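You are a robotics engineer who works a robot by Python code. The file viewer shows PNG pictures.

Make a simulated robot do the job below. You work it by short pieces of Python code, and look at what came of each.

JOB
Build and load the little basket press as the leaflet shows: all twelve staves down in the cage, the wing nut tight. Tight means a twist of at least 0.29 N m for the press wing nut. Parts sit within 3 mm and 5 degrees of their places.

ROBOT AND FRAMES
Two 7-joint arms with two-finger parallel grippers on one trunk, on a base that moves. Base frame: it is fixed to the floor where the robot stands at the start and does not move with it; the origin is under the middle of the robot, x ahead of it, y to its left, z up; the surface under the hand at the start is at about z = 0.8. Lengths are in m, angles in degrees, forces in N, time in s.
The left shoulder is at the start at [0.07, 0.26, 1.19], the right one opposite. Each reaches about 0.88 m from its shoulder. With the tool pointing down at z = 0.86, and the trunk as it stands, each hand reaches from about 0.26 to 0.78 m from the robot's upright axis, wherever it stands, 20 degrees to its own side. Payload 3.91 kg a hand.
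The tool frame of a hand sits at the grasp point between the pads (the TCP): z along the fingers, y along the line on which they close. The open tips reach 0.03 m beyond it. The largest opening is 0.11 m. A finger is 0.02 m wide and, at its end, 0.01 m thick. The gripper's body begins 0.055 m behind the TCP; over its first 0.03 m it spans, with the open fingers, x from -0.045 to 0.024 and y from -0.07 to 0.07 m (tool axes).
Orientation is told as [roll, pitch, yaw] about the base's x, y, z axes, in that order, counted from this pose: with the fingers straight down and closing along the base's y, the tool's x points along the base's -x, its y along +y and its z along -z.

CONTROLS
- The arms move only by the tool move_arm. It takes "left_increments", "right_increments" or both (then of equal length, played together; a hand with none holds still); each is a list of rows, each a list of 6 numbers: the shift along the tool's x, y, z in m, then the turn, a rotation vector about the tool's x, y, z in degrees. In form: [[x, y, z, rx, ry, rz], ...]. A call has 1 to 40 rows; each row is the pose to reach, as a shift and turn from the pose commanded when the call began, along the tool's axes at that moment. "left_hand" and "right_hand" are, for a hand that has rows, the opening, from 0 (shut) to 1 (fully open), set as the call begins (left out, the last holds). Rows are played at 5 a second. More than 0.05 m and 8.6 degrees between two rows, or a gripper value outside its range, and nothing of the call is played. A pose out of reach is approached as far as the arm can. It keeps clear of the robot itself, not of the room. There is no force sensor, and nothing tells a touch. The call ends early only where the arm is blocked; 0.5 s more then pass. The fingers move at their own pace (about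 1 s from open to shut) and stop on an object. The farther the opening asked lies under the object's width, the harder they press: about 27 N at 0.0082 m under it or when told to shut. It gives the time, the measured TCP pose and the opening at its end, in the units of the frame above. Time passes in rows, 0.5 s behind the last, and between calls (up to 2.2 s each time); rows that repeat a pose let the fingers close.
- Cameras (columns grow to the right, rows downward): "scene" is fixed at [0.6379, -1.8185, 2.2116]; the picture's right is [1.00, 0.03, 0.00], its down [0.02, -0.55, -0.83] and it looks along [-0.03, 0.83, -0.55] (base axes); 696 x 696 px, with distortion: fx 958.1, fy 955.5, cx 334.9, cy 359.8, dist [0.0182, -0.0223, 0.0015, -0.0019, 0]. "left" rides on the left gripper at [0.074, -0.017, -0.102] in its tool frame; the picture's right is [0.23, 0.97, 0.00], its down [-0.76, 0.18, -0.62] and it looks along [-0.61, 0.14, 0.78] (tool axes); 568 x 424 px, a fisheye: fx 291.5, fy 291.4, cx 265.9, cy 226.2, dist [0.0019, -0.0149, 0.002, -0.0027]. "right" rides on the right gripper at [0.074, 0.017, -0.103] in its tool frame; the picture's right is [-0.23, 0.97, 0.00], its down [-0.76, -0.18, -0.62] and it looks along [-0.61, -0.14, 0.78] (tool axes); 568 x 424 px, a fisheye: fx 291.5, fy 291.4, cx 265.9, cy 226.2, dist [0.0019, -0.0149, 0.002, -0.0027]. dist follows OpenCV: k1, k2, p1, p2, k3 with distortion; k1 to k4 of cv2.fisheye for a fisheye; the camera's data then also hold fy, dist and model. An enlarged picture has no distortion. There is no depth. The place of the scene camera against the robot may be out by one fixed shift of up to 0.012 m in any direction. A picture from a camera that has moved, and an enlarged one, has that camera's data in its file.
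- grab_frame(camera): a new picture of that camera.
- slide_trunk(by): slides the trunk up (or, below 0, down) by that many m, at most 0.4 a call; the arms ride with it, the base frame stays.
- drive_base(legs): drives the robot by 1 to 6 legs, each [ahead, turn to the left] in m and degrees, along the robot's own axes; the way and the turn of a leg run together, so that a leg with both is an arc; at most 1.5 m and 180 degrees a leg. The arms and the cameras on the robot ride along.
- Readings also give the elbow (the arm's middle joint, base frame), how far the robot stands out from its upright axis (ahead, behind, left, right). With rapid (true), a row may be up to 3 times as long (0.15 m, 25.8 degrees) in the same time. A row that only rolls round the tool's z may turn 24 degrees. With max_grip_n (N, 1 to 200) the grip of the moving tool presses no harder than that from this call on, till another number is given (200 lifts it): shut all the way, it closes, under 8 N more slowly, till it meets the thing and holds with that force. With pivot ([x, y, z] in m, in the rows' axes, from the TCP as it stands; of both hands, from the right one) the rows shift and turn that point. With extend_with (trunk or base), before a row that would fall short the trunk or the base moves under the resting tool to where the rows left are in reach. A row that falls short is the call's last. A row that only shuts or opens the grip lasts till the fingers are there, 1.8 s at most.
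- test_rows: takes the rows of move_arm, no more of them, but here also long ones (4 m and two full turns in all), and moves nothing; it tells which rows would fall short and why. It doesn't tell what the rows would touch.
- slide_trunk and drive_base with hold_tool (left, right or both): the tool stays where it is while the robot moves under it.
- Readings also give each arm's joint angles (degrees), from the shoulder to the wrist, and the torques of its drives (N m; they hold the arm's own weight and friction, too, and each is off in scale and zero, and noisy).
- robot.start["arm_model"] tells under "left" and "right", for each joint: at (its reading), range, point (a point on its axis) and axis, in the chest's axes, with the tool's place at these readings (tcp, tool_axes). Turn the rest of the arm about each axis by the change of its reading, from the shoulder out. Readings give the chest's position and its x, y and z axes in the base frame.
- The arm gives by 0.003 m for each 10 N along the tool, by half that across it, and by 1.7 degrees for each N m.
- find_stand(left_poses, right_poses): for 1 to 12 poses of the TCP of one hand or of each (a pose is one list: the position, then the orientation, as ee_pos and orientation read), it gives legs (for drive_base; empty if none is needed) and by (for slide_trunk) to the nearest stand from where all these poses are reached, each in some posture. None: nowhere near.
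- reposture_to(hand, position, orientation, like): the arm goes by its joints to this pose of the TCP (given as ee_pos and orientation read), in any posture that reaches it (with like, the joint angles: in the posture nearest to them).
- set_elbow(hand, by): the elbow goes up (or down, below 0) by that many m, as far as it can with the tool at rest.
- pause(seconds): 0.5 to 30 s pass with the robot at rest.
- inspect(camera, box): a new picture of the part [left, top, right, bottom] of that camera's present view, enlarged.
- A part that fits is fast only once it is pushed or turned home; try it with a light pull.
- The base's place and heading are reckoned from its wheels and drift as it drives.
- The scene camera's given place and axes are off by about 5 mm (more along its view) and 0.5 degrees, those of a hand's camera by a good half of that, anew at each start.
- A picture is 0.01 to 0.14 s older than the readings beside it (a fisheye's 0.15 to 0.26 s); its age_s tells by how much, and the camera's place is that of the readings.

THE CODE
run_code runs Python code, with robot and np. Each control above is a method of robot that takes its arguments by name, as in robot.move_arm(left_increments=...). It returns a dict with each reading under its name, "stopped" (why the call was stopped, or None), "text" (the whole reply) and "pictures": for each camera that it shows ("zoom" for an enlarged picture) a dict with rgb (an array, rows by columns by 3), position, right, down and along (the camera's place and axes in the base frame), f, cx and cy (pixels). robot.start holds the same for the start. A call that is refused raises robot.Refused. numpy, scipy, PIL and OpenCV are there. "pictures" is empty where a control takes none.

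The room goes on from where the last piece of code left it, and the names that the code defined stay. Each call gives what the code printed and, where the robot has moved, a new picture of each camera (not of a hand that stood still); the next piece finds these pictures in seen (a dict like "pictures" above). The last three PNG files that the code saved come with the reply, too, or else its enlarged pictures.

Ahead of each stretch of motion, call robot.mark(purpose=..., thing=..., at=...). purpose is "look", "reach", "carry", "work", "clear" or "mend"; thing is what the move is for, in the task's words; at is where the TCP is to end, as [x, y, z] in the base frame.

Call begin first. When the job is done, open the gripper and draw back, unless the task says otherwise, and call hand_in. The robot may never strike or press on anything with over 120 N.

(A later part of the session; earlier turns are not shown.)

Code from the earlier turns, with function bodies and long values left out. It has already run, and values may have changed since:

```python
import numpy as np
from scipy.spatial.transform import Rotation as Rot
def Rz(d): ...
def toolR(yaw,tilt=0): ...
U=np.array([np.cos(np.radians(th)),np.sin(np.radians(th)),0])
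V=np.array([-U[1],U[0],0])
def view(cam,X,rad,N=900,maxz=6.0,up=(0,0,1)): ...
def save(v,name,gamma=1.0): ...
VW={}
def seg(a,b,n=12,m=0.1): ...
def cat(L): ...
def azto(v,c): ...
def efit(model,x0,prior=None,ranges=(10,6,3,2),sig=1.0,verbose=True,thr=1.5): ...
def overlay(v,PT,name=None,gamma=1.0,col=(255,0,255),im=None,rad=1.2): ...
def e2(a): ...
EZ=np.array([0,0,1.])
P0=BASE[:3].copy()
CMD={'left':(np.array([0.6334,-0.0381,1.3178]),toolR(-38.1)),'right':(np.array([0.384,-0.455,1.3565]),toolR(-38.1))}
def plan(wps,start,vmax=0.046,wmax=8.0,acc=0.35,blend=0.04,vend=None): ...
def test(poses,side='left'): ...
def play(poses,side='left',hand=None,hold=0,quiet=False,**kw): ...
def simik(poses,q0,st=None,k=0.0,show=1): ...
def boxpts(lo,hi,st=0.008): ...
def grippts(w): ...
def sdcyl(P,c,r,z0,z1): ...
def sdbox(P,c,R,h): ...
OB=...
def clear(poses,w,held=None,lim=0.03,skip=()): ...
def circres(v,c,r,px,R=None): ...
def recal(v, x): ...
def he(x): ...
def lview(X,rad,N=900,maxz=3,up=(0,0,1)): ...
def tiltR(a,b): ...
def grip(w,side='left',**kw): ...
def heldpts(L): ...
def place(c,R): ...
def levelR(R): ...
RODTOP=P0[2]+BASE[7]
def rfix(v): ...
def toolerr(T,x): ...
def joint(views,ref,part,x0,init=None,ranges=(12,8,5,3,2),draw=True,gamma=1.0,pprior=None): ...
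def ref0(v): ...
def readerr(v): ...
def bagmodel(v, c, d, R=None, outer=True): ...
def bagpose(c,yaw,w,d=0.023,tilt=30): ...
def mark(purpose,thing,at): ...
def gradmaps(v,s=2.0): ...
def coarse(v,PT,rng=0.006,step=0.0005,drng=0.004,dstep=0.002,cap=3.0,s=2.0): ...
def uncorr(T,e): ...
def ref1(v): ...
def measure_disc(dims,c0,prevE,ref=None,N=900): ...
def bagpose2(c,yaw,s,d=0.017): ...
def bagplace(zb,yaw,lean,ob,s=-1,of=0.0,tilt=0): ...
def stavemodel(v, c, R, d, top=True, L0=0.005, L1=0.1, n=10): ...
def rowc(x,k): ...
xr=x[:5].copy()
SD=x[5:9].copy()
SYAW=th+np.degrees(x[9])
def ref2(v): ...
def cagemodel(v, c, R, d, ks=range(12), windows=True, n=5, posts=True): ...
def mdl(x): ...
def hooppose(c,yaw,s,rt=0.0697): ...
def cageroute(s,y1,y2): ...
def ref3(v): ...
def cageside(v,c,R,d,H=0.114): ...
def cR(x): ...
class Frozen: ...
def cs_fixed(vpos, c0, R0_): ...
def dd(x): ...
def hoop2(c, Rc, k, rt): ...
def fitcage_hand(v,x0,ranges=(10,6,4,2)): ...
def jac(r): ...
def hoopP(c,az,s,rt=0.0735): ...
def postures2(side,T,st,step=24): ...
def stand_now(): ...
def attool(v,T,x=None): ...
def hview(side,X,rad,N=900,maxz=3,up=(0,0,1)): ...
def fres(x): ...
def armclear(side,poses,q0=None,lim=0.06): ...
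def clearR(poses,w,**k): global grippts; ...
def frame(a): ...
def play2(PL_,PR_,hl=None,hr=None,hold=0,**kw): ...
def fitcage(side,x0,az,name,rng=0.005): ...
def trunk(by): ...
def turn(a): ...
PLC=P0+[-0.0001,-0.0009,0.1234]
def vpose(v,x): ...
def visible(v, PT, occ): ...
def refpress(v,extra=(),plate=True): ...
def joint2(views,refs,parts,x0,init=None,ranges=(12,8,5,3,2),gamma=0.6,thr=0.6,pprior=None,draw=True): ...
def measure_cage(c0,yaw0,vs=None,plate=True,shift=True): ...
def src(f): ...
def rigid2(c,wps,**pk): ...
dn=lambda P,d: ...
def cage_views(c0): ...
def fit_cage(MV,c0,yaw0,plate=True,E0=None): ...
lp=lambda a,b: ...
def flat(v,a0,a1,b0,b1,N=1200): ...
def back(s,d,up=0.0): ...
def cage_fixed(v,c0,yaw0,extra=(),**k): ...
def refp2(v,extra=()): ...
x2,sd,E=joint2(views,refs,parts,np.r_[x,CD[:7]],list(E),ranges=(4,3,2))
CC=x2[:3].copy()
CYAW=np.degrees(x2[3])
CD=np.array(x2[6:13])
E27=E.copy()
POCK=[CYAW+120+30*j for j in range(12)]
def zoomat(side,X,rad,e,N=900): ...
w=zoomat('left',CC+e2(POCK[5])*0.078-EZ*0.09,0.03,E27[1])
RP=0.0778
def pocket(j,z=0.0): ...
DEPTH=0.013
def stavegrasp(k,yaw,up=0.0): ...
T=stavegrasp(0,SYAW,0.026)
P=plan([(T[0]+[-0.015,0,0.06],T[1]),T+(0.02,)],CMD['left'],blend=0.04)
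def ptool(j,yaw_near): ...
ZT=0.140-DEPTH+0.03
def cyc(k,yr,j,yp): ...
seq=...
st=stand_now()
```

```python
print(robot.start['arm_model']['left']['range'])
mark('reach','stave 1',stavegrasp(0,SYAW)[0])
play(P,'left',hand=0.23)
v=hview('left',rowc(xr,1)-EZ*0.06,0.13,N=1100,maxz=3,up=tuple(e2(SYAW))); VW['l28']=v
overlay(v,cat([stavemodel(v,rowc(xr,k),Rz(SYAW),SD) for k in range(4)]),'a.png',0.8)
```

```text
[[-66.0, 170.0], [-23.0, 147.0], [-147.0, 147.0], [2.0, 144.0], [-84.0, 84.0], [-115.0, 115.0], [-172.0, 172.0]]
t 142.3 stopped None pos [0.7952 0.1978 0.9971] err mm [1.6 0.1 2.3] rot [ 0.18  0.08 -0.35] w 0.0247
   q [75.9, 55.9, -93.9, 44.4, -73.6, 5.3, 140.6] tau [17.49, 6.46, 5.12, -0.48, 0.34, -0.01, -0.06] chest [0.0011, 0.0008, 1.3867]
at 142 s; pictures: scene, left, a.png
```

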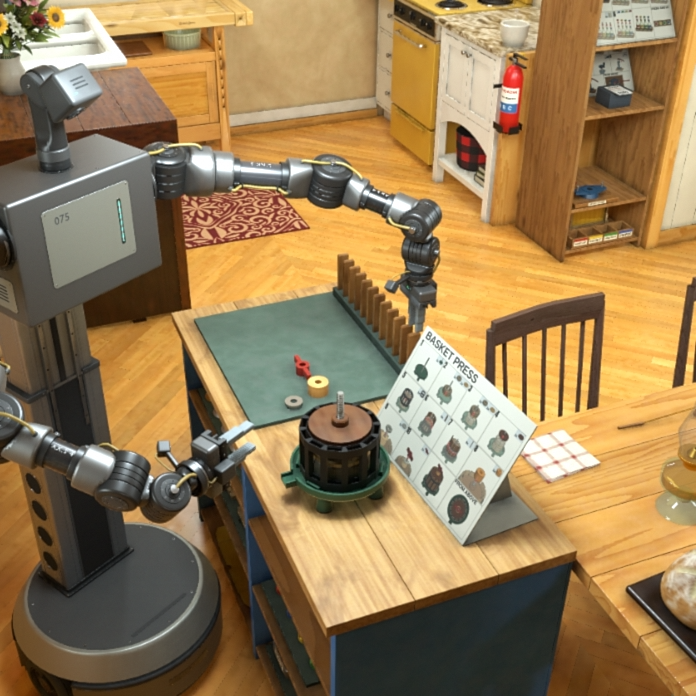

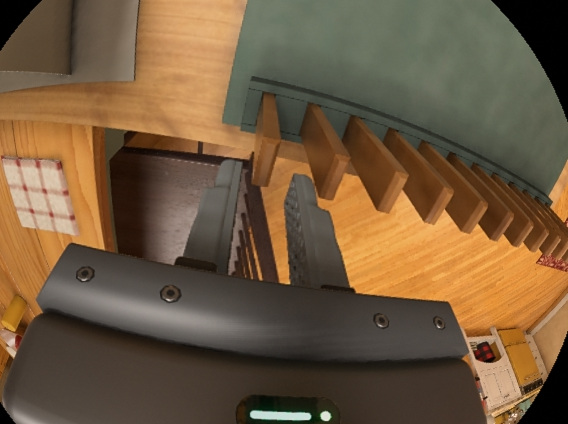

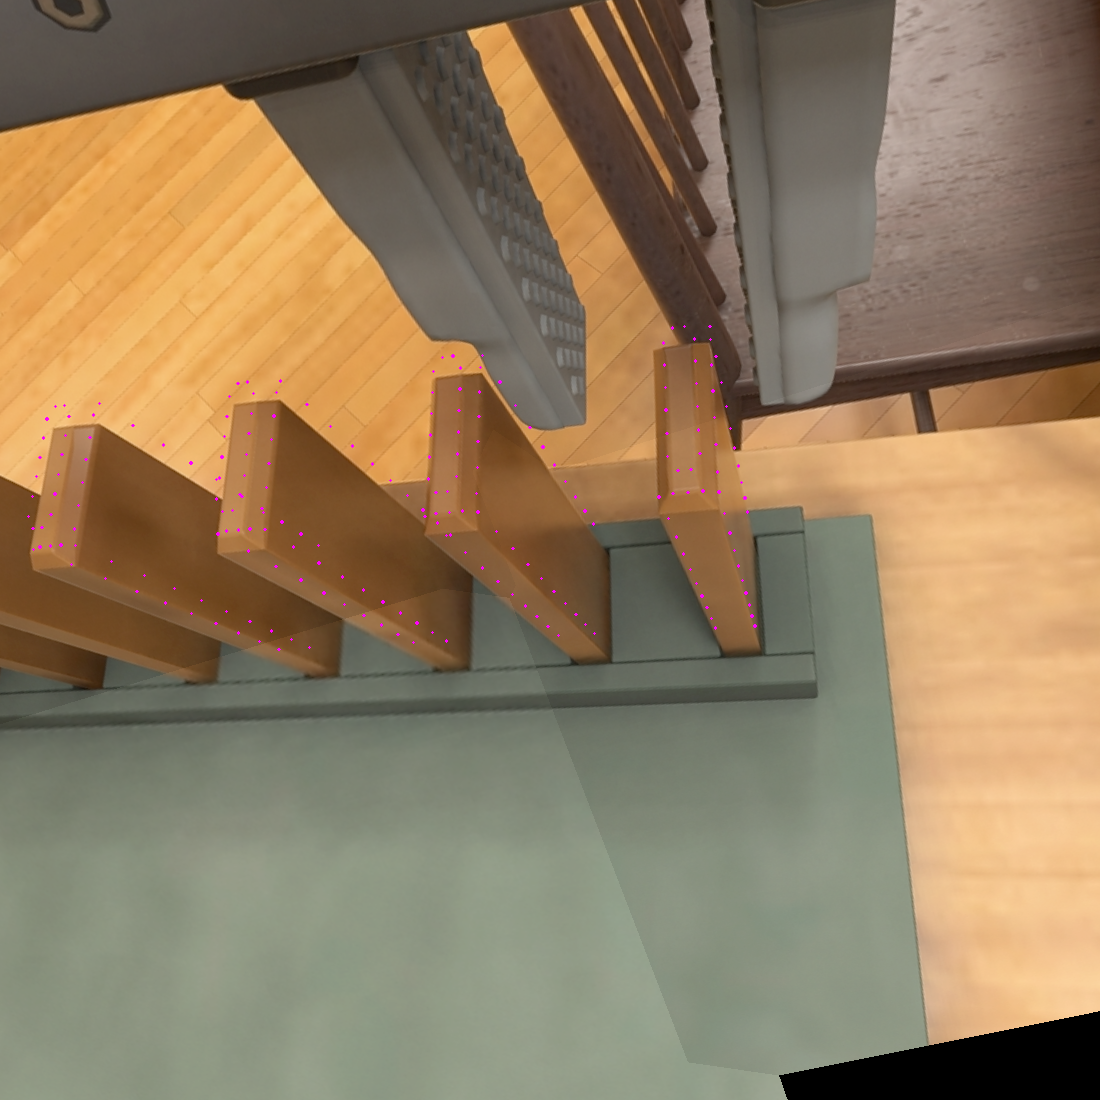

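```python
def rowfit(v,ks,d0=None,name='a.png',free_dims=False,pr=0.004):
    c=rowc(xr,ks[0]); R_=Rz(SYAW)
    cams=[R_.T@(v['position']-rowc(xr,k)) for k in ks]
    def mdl(x,sd=SD):
        D=Rot.from_rotvec(x[3:6]).as_matrix(); L=[]
        for k,cam in zip(ks,cams):
            ck=c+x[:3]+D@(rowc(xr,k)-c); L.append(stavemodel(dict(position=ck+D@R_@cam),ck,D@R_,sd,L1=0.11))
        return cat(L)
    if d0 is None: d0=coarse(v,mdl(np.zeros(6)),rng=0.006,drng=0.004)
    x,sd=efit(lambda x:[(v,mdl(x))],np.r_[d0,0,0,0],prior=lambda x:np.r_[x[:3]/pr,x[3:6]/0.006],ranges=(8,6,4,3,2),thr=0.6)
    if free_dims:
        y,sd=efit(lambda x:[(v,mdl(x[:6],x[6:]))],np.r_[x,SD],prior=lambda x:np.r_[x[:3]/pr,x[3:6]/0.006],ranges=(4,3,2),thr=0.6); print('free',y*1000,sd*1000)
    if name: overlay(v,mdl(x),name,0.7)
    print('row off u,v,z',np.round([x[:3]@U*1000,x[:3]@V*1000,x[2]*1000],2),'rot',np.round(np.degrees(x[3:6]),2),'sd',np.round(sd[:3]*1000,2)); return x
x=rowfit(v,[0,1,2,3],free_dims=True); print(readerr(v)*1000)
```

```text
fit ['180/220 0.40']
fit ['188/220 0.27']
free [-2.9407 -0.9727 -1.2186 -4.8773 -3.0265  6.9382 15.5476  4.9808  2.4542  3.291 ] [0.0747 0.0643 0.1206 1.1024 0.8491 0.7969 0.0433 0.0334 0.0455 0.1107]
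row off u,v,z [-3.    0.28 -1.02] rot [-0.36 -0.09  0.4 ] sd [0.07 0.06 0.12]
[ 1.5917  0.0957  2.2952  3.1944  1.4073 -6.1669]
at 142 s; pictures: a.png
```

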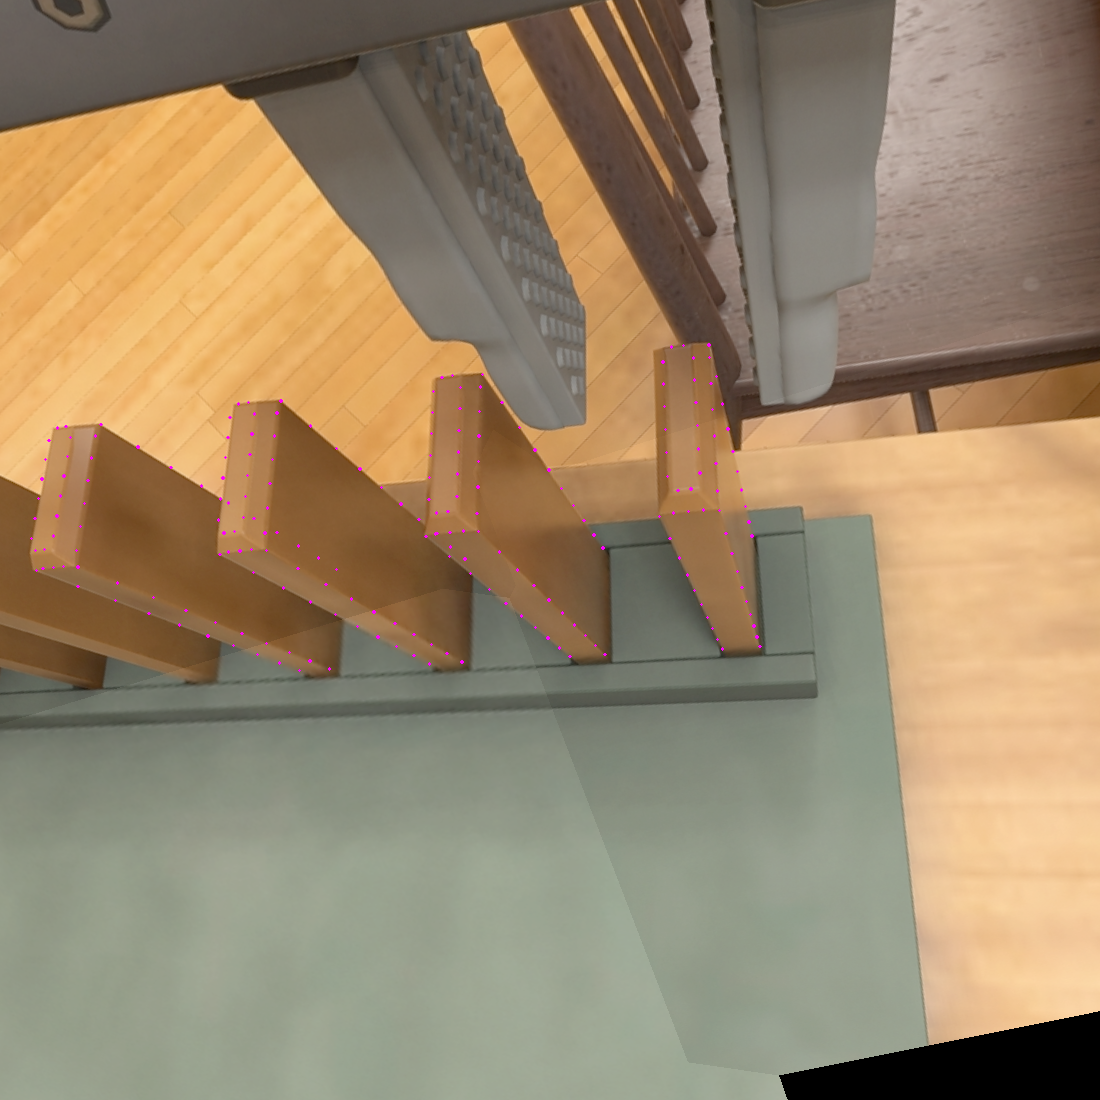

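```python
SD=np.array([0.0155,0.005,0.00245,0.0033])
SPTS=boxpts([-0.0155,-0.005,0.03-DEPTH],[0.0155,0.005,0.03-DEPTH+0.14],0.005)
LEFTIN=list(range(12)); DONE=[]
def ob_staves(P):
    return np.min([sdbox(P,rowc(xr,k)-EZ*0.07,Rz(SYAW),np.array([0.0155,0.005,0.07])) for k in LEFTIN]+[np.full(len(P),9.)],0)
def ob_in(P):
    return np.min([sdbox(P,pocket(j,0.026-0.07),Rz(POCK[j]+90),np.array([0.0155,0.005,0.07])) for j in DONE]+[np.full(len(P),9.)],0)
OB['staves']=ob_staves; OB['in']=ob_in
OB['rack']=lambda P:sdbox(P,rowc(xr,5.5)*[1,1,0]+EZ*0.822,Rz(SYAW),np.array([0.024,0.255,0.016]))
OB['stack']=lambda P:np.minimum(sdcyl(P,P0,0.0675,0.8,PLC[2]),sdcyl(P,P0,0.019,0.8,PLC[2]+0.016))
OB['cage']=lambda P:sdcyl(P,CC,0.0895,0.8,CC[2])
HOV=0.012
def carry_path(start,j,yr,yp,off=np.zeros(3),over=0.045):
    p,R=start; h=pocket(j,ZT+HOV)+off; Rp=toolR(yp); top=np.array([h[0],h[1],CC[2]+ZT+over])
    a=p+EZ*0.06; via=np.array([0.69,0.06,top[2]-0.01]); f=np.linalg.norm(via-a)/(np.linalg.norm(via-a)+np.linalg.norm(top-via))
    return plan([(p+EZ*0.03,R,0.016),(a,R),(via,toolR(yr+(yp-yr)*f)),(top+EZ*0.005,Rp),(h,Rp,0.016)],start,blend=[0.004,0.028,0.12,0.022,0])
G=(stavegrasp(0,SYAW)[0]+U*-0.0025+EZ*-0.0007,toolR(SYAW+0.2))
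Pg=plan([G],CMD['left'],vmax=0.012); Pc=carry_path(G,2,SYAW,ptool(2,-67))
LEFTIN.remove(0)
print(len(Pg),len(Pc),test(Pg+Pc)); clear(Pc[3:],0.01,held=SPTS,lim=0.06); armclear('left',Pg+Pc,lim=0.1)
for p,R in Pc: print(np.round(p,3),end=' ')
```

```text
3 18 every row is in reach
clear: {'held-staves': (np.float64(41.7), 0), 'held-rack': (np.float64(47.8), 0), 'held-leaflet': (np.float64(51.8), 5), 'held-cage': (np.float64(12.0), 14), 'held-stack': (np.float64(5.5), 14)} of 15
arm: {} [ 100.   21. -113.   58.  -78.   18.   98.] elbow [0.565 0.029 1.435]
[0.791 0.197 0.979] [0.791 0.197 0.995] [0.791 0.197 1.016] [0.78  0.181 1.043] [0.761 0.156 1.066] [0.743 0.132 1.089] [0.726 0.106 1.111] [0.712 0.078 1.13 ] [0.701 0.048 1.144] [0.694 0.015 1.155] [ 0.69  -0.021  1.161] [ 0.689 -0.06   1.164] [ 0.689 -0.098  1.167] [ 0.689 -0.136  1.169] [ 0.689 -0.162  1.17 ] [ 0.689 -0.172  1.159] [ 0.689 -0.173  1.143] [ 0.689 -0.173  1.134]
at 142 s; pictures: scene
```

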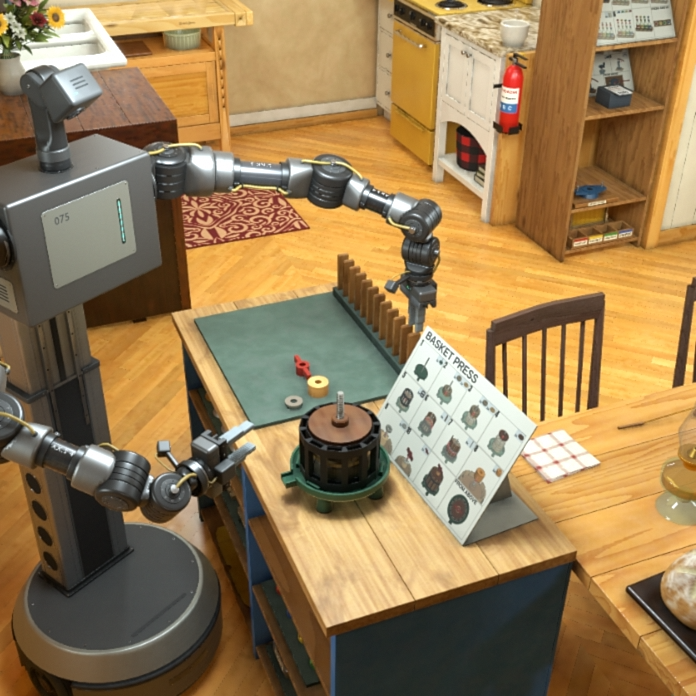

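```python
play(Pg,'left',hand=0.23)
grip(0.0)
def inhand(v,x0=None,name='a.png',L1=0.133,occ=None,verbose=True):
    """stave pose in the tool frame from a left-hand view: [dx,dy,dz of the top, rx,ry,rz]"""
    p,R=v['cmd']; c0=np.array([0,0,0.03-DEPTH]); R0s=np.diag([1,-1.,-1]); cam=R0s.T@(R.T@(v['position']-p)-c0)
    def mdl(x):
        Rs=R@Rot.from_rotvec(x[3:6]).as_matrix()@R0s; c=p+R@(c0+x[:3]); return stavemodel(dict(position=c+Rs@cam),c,Rs,SD,L0=0.016,L1=L1,n=22)
    if x0 is None: x0=np.r_[R.T@coarse(v,mdl(np.zeros(6)),rng=0.004,drng=0),0,0,0]
    x,sd=efit(lambda x:[(v,mdl(x))],x0,prior=lambda x:np.r_[x[:3]/[0.003,0.001,0.003],x[3:6]/[0.01,0.02,0.004]],ranges=(16,10,6,4,3,2),thr=0.6,verbose=verbose)
    if name: overlay(v,mdl(x),name,0.7)
    if verbose: print('in hand',np.round(x[:3]*1000,2),np.round(np.degrees(x[3:6]),2),'sd',np.round(sd[:3]*1000,2),np.round(np.degrees(sd[3:]),2))
    return x
p,R=CMD['left']; v=hview('left',p+R@[0,0,0.06],0.06,N=1000,maxz=4,up=tuple(-R[:,0])); xh=inhand(v,L1=0.11)
```

```text
t 143.2 stopped None pos [0.7934 0.197  0.9684] err mm [2.1 0.3 0.3] rot [ 0.18  0.08 -0.55] w 0.0247
   q [72.4, 54.2, -93.6, 41.7, -70.6, 6.1, 140.0] tau [18.14, 8.28, 5.05, -0.43, 0.31, -0.02, 0.01] chest [0.0017, -0.0, 1.3866]
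t 144.0 stopped None pos [0.7935 0.1969 0.9682] err mm [2.2 0.2 0.1] rot [ 0.27  0.12 -0.05] w 0.0089
   q [72.4, 54.1, -93.6, 41.4, -70.6, 6.1, 140.4] tau [17.72, 7.97, 4.78, -0.57, 0.27, 0.06, -0.05] chest [0.0014, 0.0001, 1.3866]
fit ['74/91 0.34']
in hand [ 1.81 -0.31 -2.68] [-0.47 -0.53  0.07] sd [0.17 0.05 0.3 ] [0.05 0.18 0.09]
at 144 s; pictures: scene, left, a.png
```

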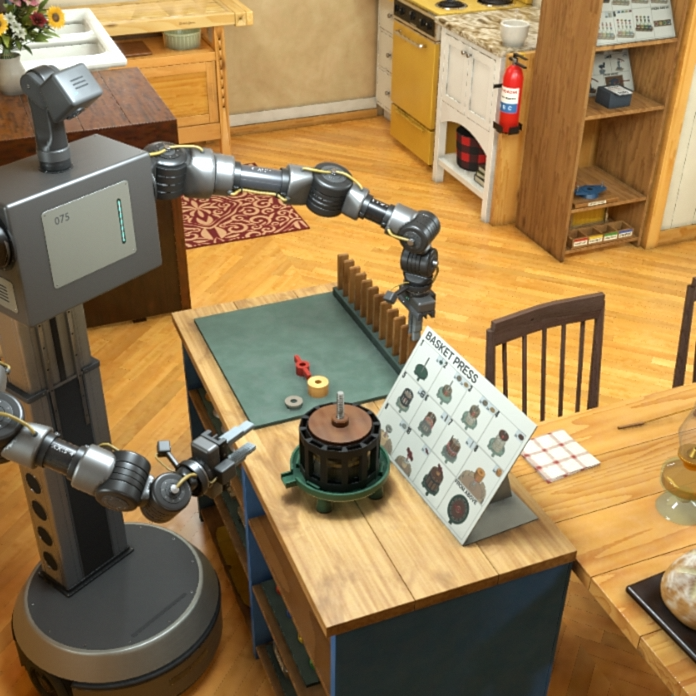

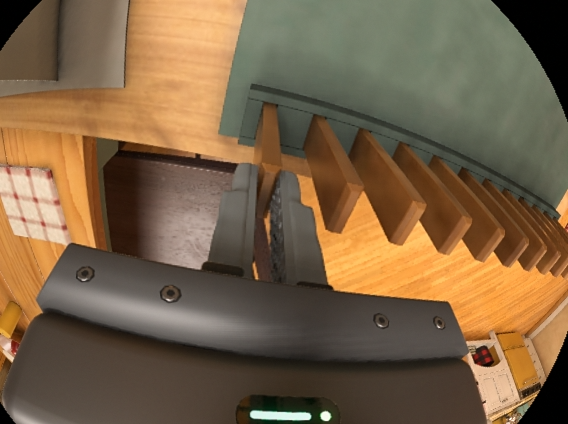

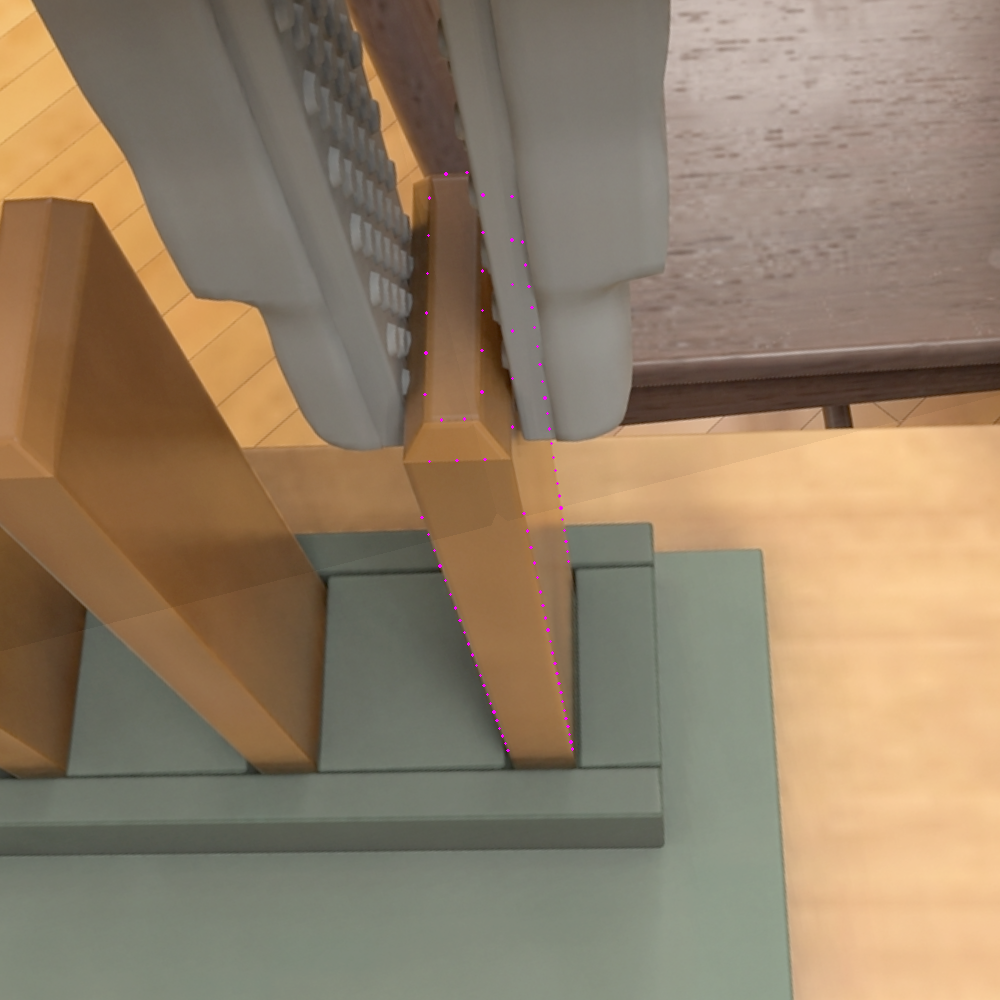

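```python
Pc=carry_path(CMD['left'],2,SYAW,ptool(2,-67),off=np.array([-0.0015,0,-0.001]))
mark('carry','stave 1',pocket(2,ZT-0.114))
play(Pc,'left')
def hover_views(j):
    p,R=CMD['left']; X=pocket(j,0.0)
    vl=hview('left',(CC*0.45+X*0.55)+EZ*0.0,0.125,N=1300,maxz=5,up=tuple(-R[:,0]))
    vh=hview('left',p+R@[0,0,0.06],0.06,N=1000,maxz=4,up=tuple(-R[:,0]))
    vr=hview('right',CC+EZ*0.03,0.15,N=1200,maxz=6)
    vs=view('scene',CC+EZ*0.03,0.15,N=1200)
    return vs,vl,vr,vh
HV=hover_views(2)
xh=inhand(HV[3],x0=xh,name='a.png')
for v,n in ((HV[1],'b'),(HV[2],'c')): overlay(v,cat([refp2(v),cage_fixed(v,CC,CYAW)(CC,Rz(CYAW),CD)]),n+'.png',0.6)
```

```text
t 148.1 stopped None pos [ 0.688  -0.1727  1.1298] err mm [ 0.9  0.2 -2.8] rot [0.37 0.16 0.07] w 0.0089
   q [104.0, 19.3, -125.7, 63.2, -68.0, 25.7, 105.2] tau [25.92, 1.57, 5.75, -2.77, 0.27, -0.03, 0.01] chest [0.0012, -0.0004, 1.3861]
fit ['73/91 0.51']
in hand [ 1.73 -0.37 -2.59] [-0.48 -0.5  -0.01] sd [0.18 0.05 0.34] [0.05 0.18 0.11]
at 148 s; pictures: scene, left, a.png, b.png, c.png
```

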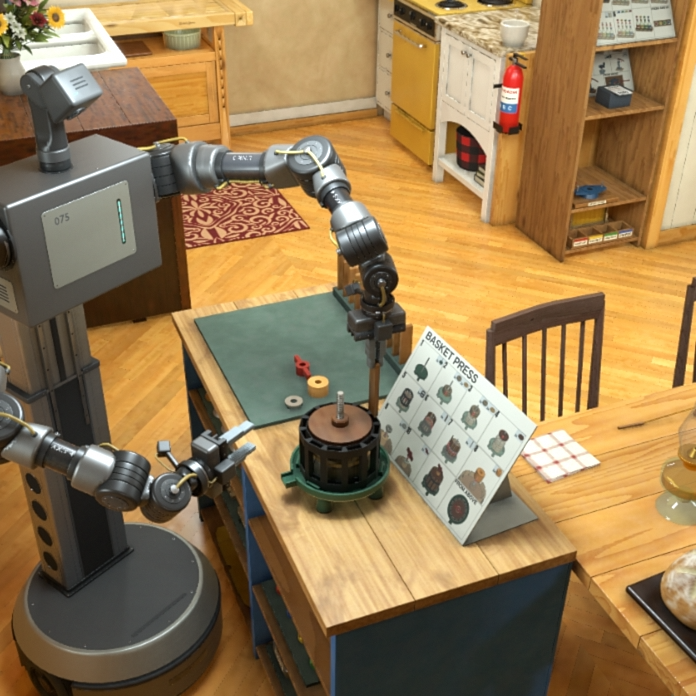

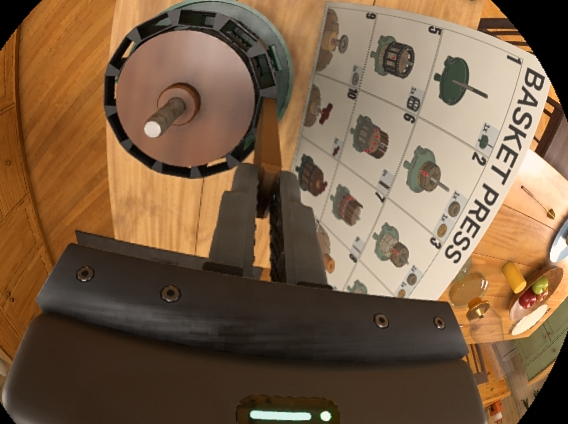

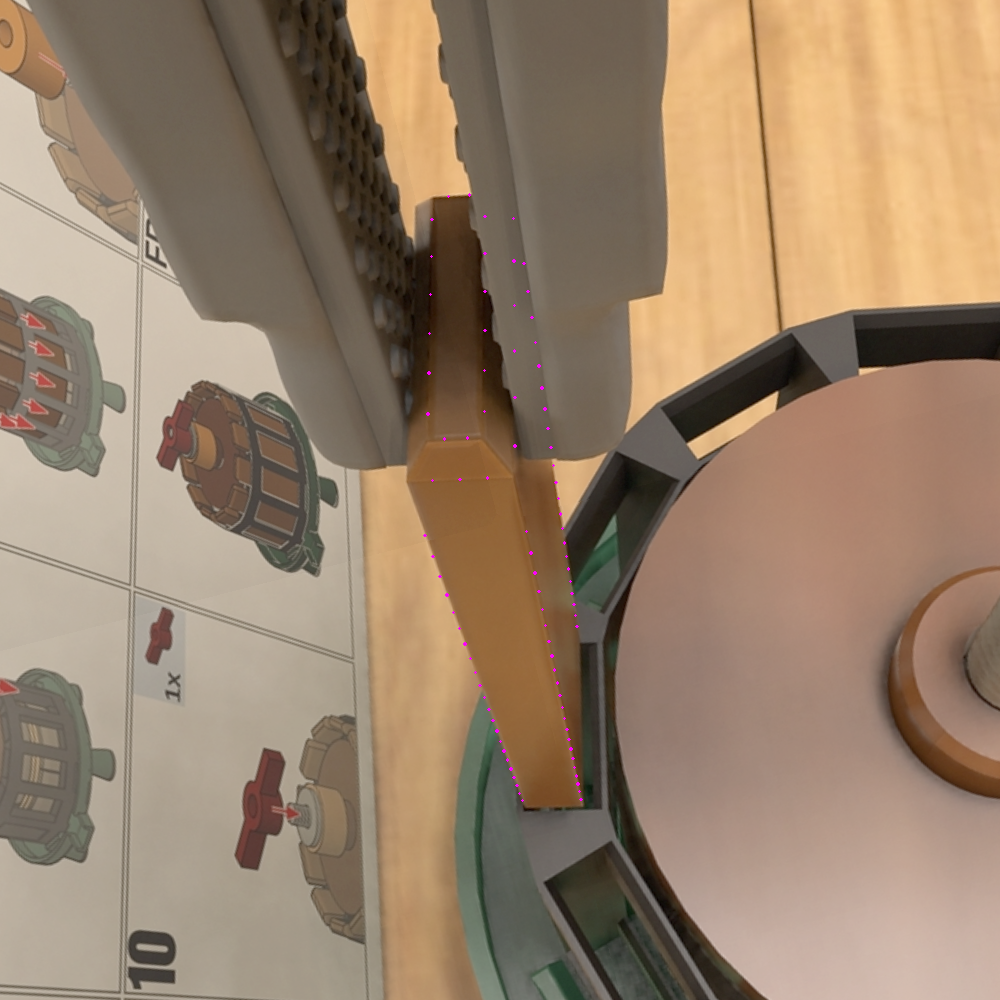

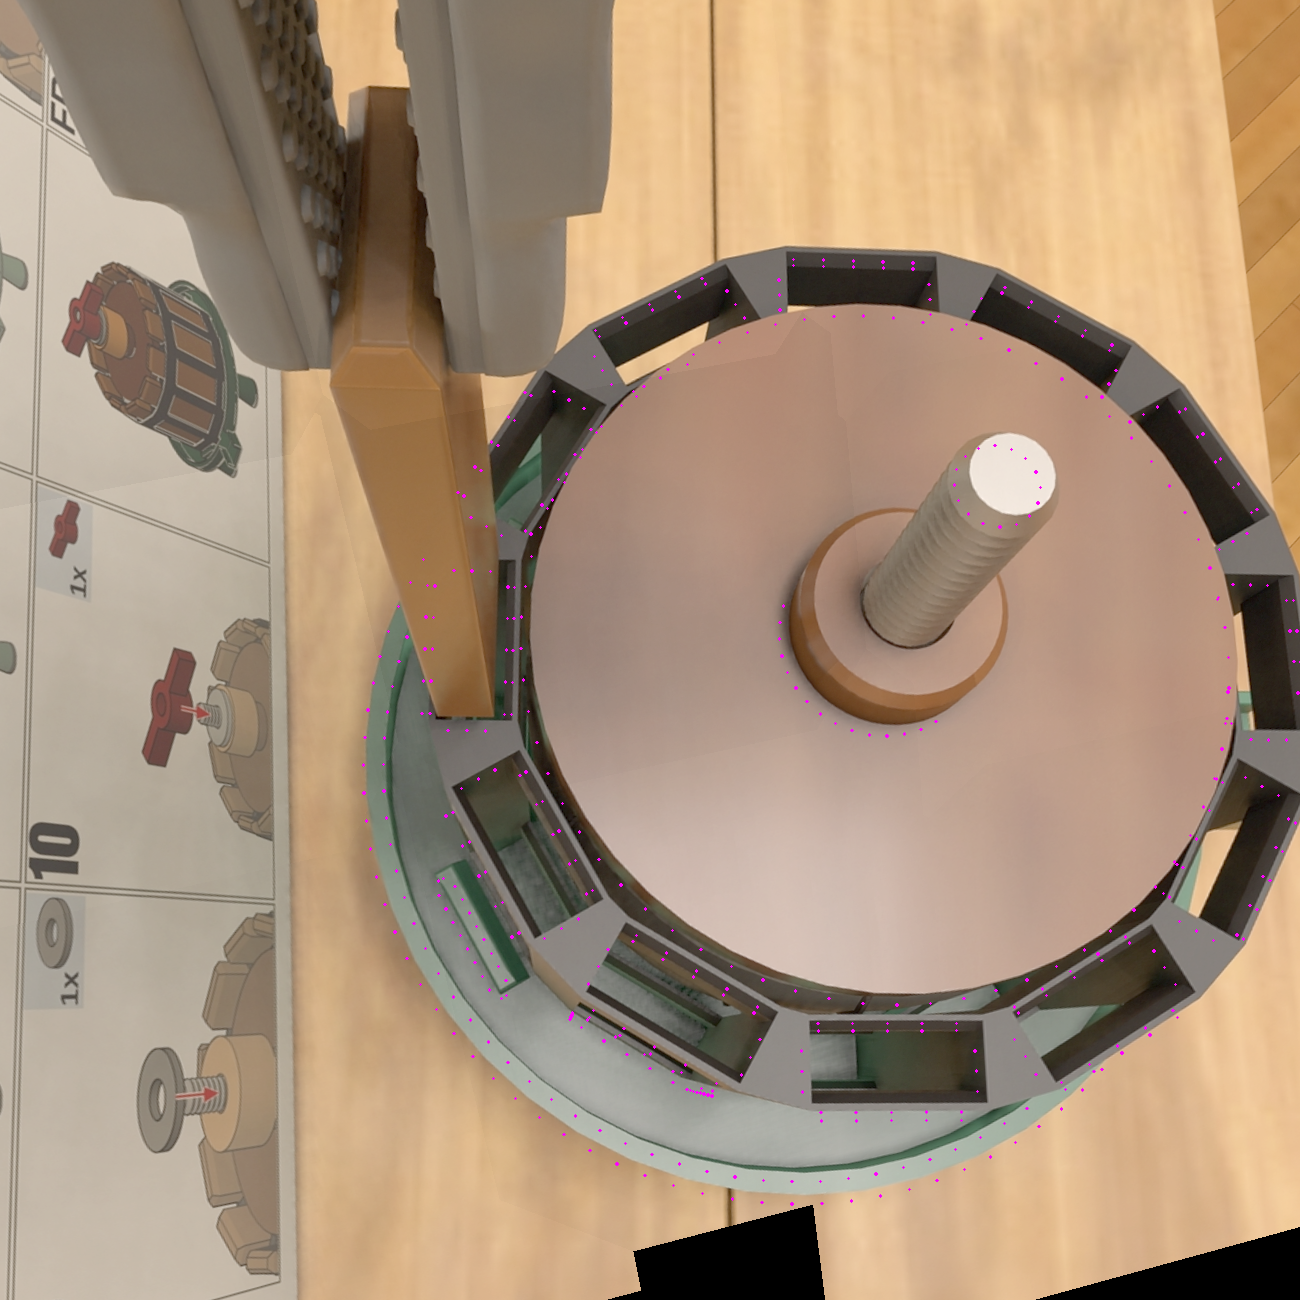

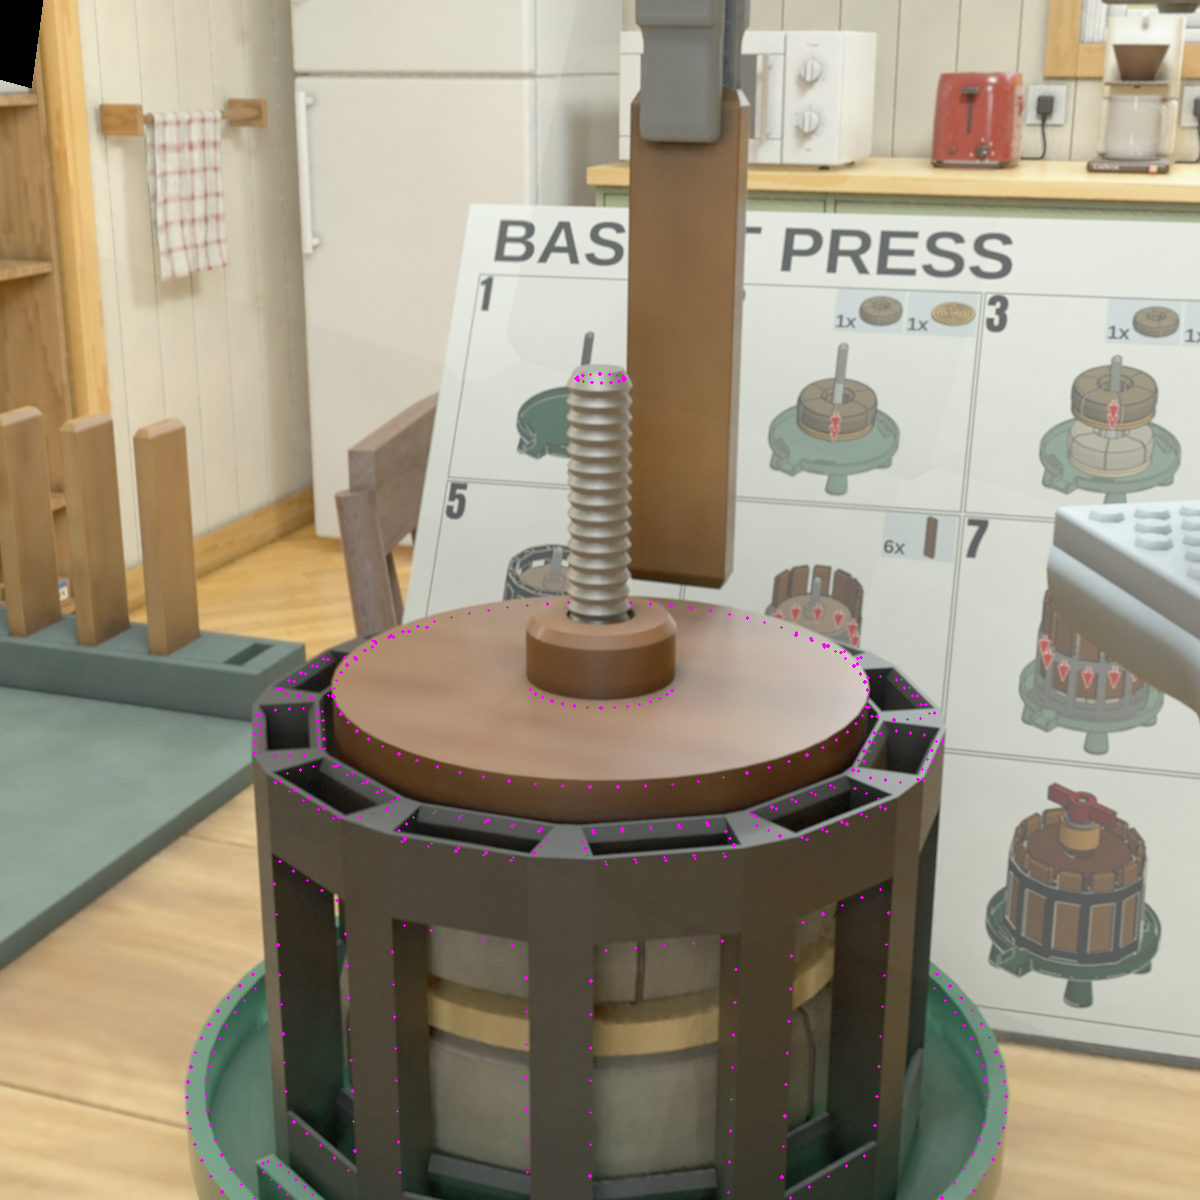

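```python
SL=0.140
def maskvis(pos,P,boxes=(),cyls=()):
    keep=np.ones(len(P),bool); d=pos-P
    for c,R,h in boxes:
        o=(P-c)@R; dd=d@R; dd=np.where(np.abs(dd)<1e-9,1e-9,dd); t1=(-h-o)/dd; t2=(h-o)/dd
        tn=np.minimum(t1,t2).max(1); tf=np.maximum(t1,t2).min(1); keep&=~((tn<tf)&(tf>0.0)&(tn<1))
    for c,r,z0,z1 in cyls:
        o=P[:,:2]-np.array(c)[:2]; a=(d[:,:2]**2).sum(1); b=(o*d[:,:2]).sum(1); cc=(o**2).sum(1)-r*r; D=b*b-a*cc; s=np.sqrt(np.maximum(D,0))
        ta,tb=(-b-s)/a,(-b+s)/a; dz=np.where(np.abs(d[:,2])<1e-9,1e-9,d[:,2]); u1,u2=(z0-P[:,2])/dz,(z1-P[:,2])/dz
        tn=np.maximum(ta,np.minimum(u1,u2)); tf=np.minimum(tb,np.maximum(u1,u2)); keep&=~((D>0)&(tn<tf)&(tf>0.004)&(tn<1))
    return keep
def gripboxes(T,w,m=0.0008):
    p,R=T; B=[]
    for s in (1,-1):
        B.append((p+R@[0,s*(w/2+0.0058),0.019],R,np.array([0.01,0.005,0.011])+m)); B.append((p+R@[0,s*(w/2+0.0083),-0.024],R,np.array([0.01,0.0075,0.032])+m))
    B.append((p+R@[0,0,-0.08],R,np.array([0.025,0.057,0.025])+m)); return B
def inbox(j,m=0.001): return (pocket(j,0.0256-0.07),Rz(POCK[j]+90),np.array([0.0155,0.005,0.07])+m)
def stavefull(cam,c,R,L=SL,n=20,L0=0.004):
    """cam: camera place in the stave's frame (fixes what is visible); c top centre; R z up"""
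    hw,ht,ci,cd=SD; W=lambda *a:c+R@np.array(a); Ls=[]
    vx=np.sign(cam[0]) if abs(cam[0])>hw else 0; vy=np.sign(cam[1]) if abs(cam[1])>ht else 0
    for sx in (1,-1):
        for sy in (1,-1):
            if (sx==vx)!=(sy==vy) or (sx==vx and sy==vy): Ls.append(seg(W(sx*hw,sy*ht,-L0),W(sx*hw,sy*ht,-L+0.005),n,0))
    if cam[2]>0.02:
        for sy in (1,-1): Ls.append(seg(W(-hw+ci,sy*(ht-ci),0),W(hw-ci,sy*(ht-ci),0),6))
        for sx in (1,-1): Ls.append(seg(W(sx*(hw-ci),-ht+ci,0),W(sx*(hw-ci),ht-ci,0),4,0.2))
    if vy: Ls+=[seg(W(-hw,vy*ht,-cd),W(hw,vy*ht,-cd),6),seg(W(-hw,vy*ht,-L+cd),W(hw,vy*ht,-L+cd),8)]
    if vx: Ls+=[seg(W(vx*hw,-ht,-cd),W(vx*hw,ht,-cd),5,0.15),seg(W(vx*hw,-ht,-L+cd),W(vx*hw,ht,-L+cd),8,0.15)]
    h=cam[2]+L
    if vy and abs(cam[1])>0.9*h: Ls.append(seg(W(-hw+ci,vy*(ht-ci),-L),W(hw-ci,vy*(ht-ci),-L),8))
    if vx and abs(cam[0])>0.9*h: Ls.append(seg(W(vx*(hw-ci),-ht+ci,-L),W(vx*(hw-ci),ht-ci,-L),4))
    return cat(Ls)
PCYL=lambda:[(PLC,0.0672,P0[2],PLC[2]),(PLC,0.0185,P0[2],PLC[2]+0.016),(P0,0.0082,P0[2],RODTOP)]
def pressrefs(v,boxes,done):
    B=list(boxes)+[inbox(j) for j in done]
    P,T=cat([refp2(v),cage_fixed(v,CC,CYAW)(CC,Rz(CYAW),CD)]); k=maskvis(v['position'],P,B); return P[k],T[k]
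R0S=np.diag([1,-1.,-1])
def heldpose(T,xh):
    p,R=T; return p+R@(np.array([0,0,0.03-DEPTH])+xh[:3]),R@Rot.from_rotvec(xh[3:6]).as_matrix()@R0S
ER=[E27[2].copy()]
def hoverfit(HV,j,xh,freeL=False,draw=True,e0=None,inside=False):
    vs,vl,vr=HV[:3]; T=vl['cmd']; c,R=heldpose(T,xh); hb=lambda c,R,m:(c-R[:,2]*0.07,R,np.array([0.0155,0.005,0.07])+m)
    B=gripboxes(T,0.009)+[hb(c,R,0.0015)]
    rf=pressrefs(vl,B,DONE)
    if e0 is None: e0=np.r_[-coarse(vl,rf,rng=0.005,drng=0.002),0,0,0]
    _,_,e=joint2([vl],[pressrefs(vpose(vl,e0),gripboxes(toolerr(T,e0),0.009)+[hb(*heldpose(toolerr(T,e0),xh),0.0015)],DONE)],[None],np.zeros(0),[e0],ranges=(8,5,3),draw=False)
    T2=toolerr(T,e[0]); c,R=heldpose(T2,xh); views=[vs,vl,vr]; init=[np.zeros(6),e[0],ER[0]]; refs=[]; parts=[]
    GB=gripboxes(T2,0.009); mv=lambda x:(x[:3],Rot.from_rotvec(x[3:6]).as_matrix()@R,x[6] if freeL else SL)
    for v,ee in zip(views,init):
        w=vpose(v,ee); refs.append(pressrefs(w,GB+[hb(c,R,0.0015)],DONE)); cam=R.T@(w['position']-c)
        Pp=stavefull(cam,c,R)[0]; k=maskvis(w['position'],Pp,GB+[inbox(i) for i in DONE],PCYL())
        if inside: k&=Pp[:,2]>CC[2]+0.002
        parts.append(lambda x,cam=cam,k=k:tuple(a[k] for a in stavefull(cam,*mv(x))))
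    x0=np.r_[c,0,0,0,SL] if freeL else np.r_[c,0,0,0]
    x,sd,E=joint2(views,refs,parts,x0,init,ranges=(6,4,3,2),draw=draw,pprior=lambda x:np.r_[(x[:3]-c)/0.002,x[3:6]/0.01])
    ER[0]=E[2]; c2,R2,L=mv(x); foot=c2-R2[:,2]*L; er,et=e2(POCK[j]),e2(POCK[j]+90); d=foot-pocket(j); dt=c2-pocket(j)
    yaw=(np.degrees(np.arctan2(R2[1,1],R2[0,1]))-POCK[j]+90)%180-90
    print('foot rad %.2f tan %.2f up %.2f | top rad %.2f tan %.2f | yaw %.2f | L %.1f'%(d@er*1e3,d@et*1e3,d[2]*1e3,dt@er*1e3,dt@et*1e3,yaw,L*1e3)); print('tool err',np.round(E[1]*1000,1),'read',np.round(readerr(vl)*1000,1))
    return dict(c=c2,R=R2,foot=foot,yaw=yaw,e=E[1],T=T)
F=hoverfit(HV,2,xh,freeL=True)
```

```text
fit ['427/467 0.40']
fit ['545/632 0.29', '76/88 0.68', '428/468 0.36', '78/87 0.32', '446/560 0.35', '53/84 0.84']
foot rad 0.53 tan 2.84 up 10.66 | top rad 0.57 tan 2.69 | yaw -0.21 | L 140.5
tool err [ 1.7  1.4 -2.2  3.5  7.6 -0.9] read [ 0.9  0.2 -2.8  6.4  2.7  1.2]
at 148 s; pictures: a.png, b.png, c.png
```

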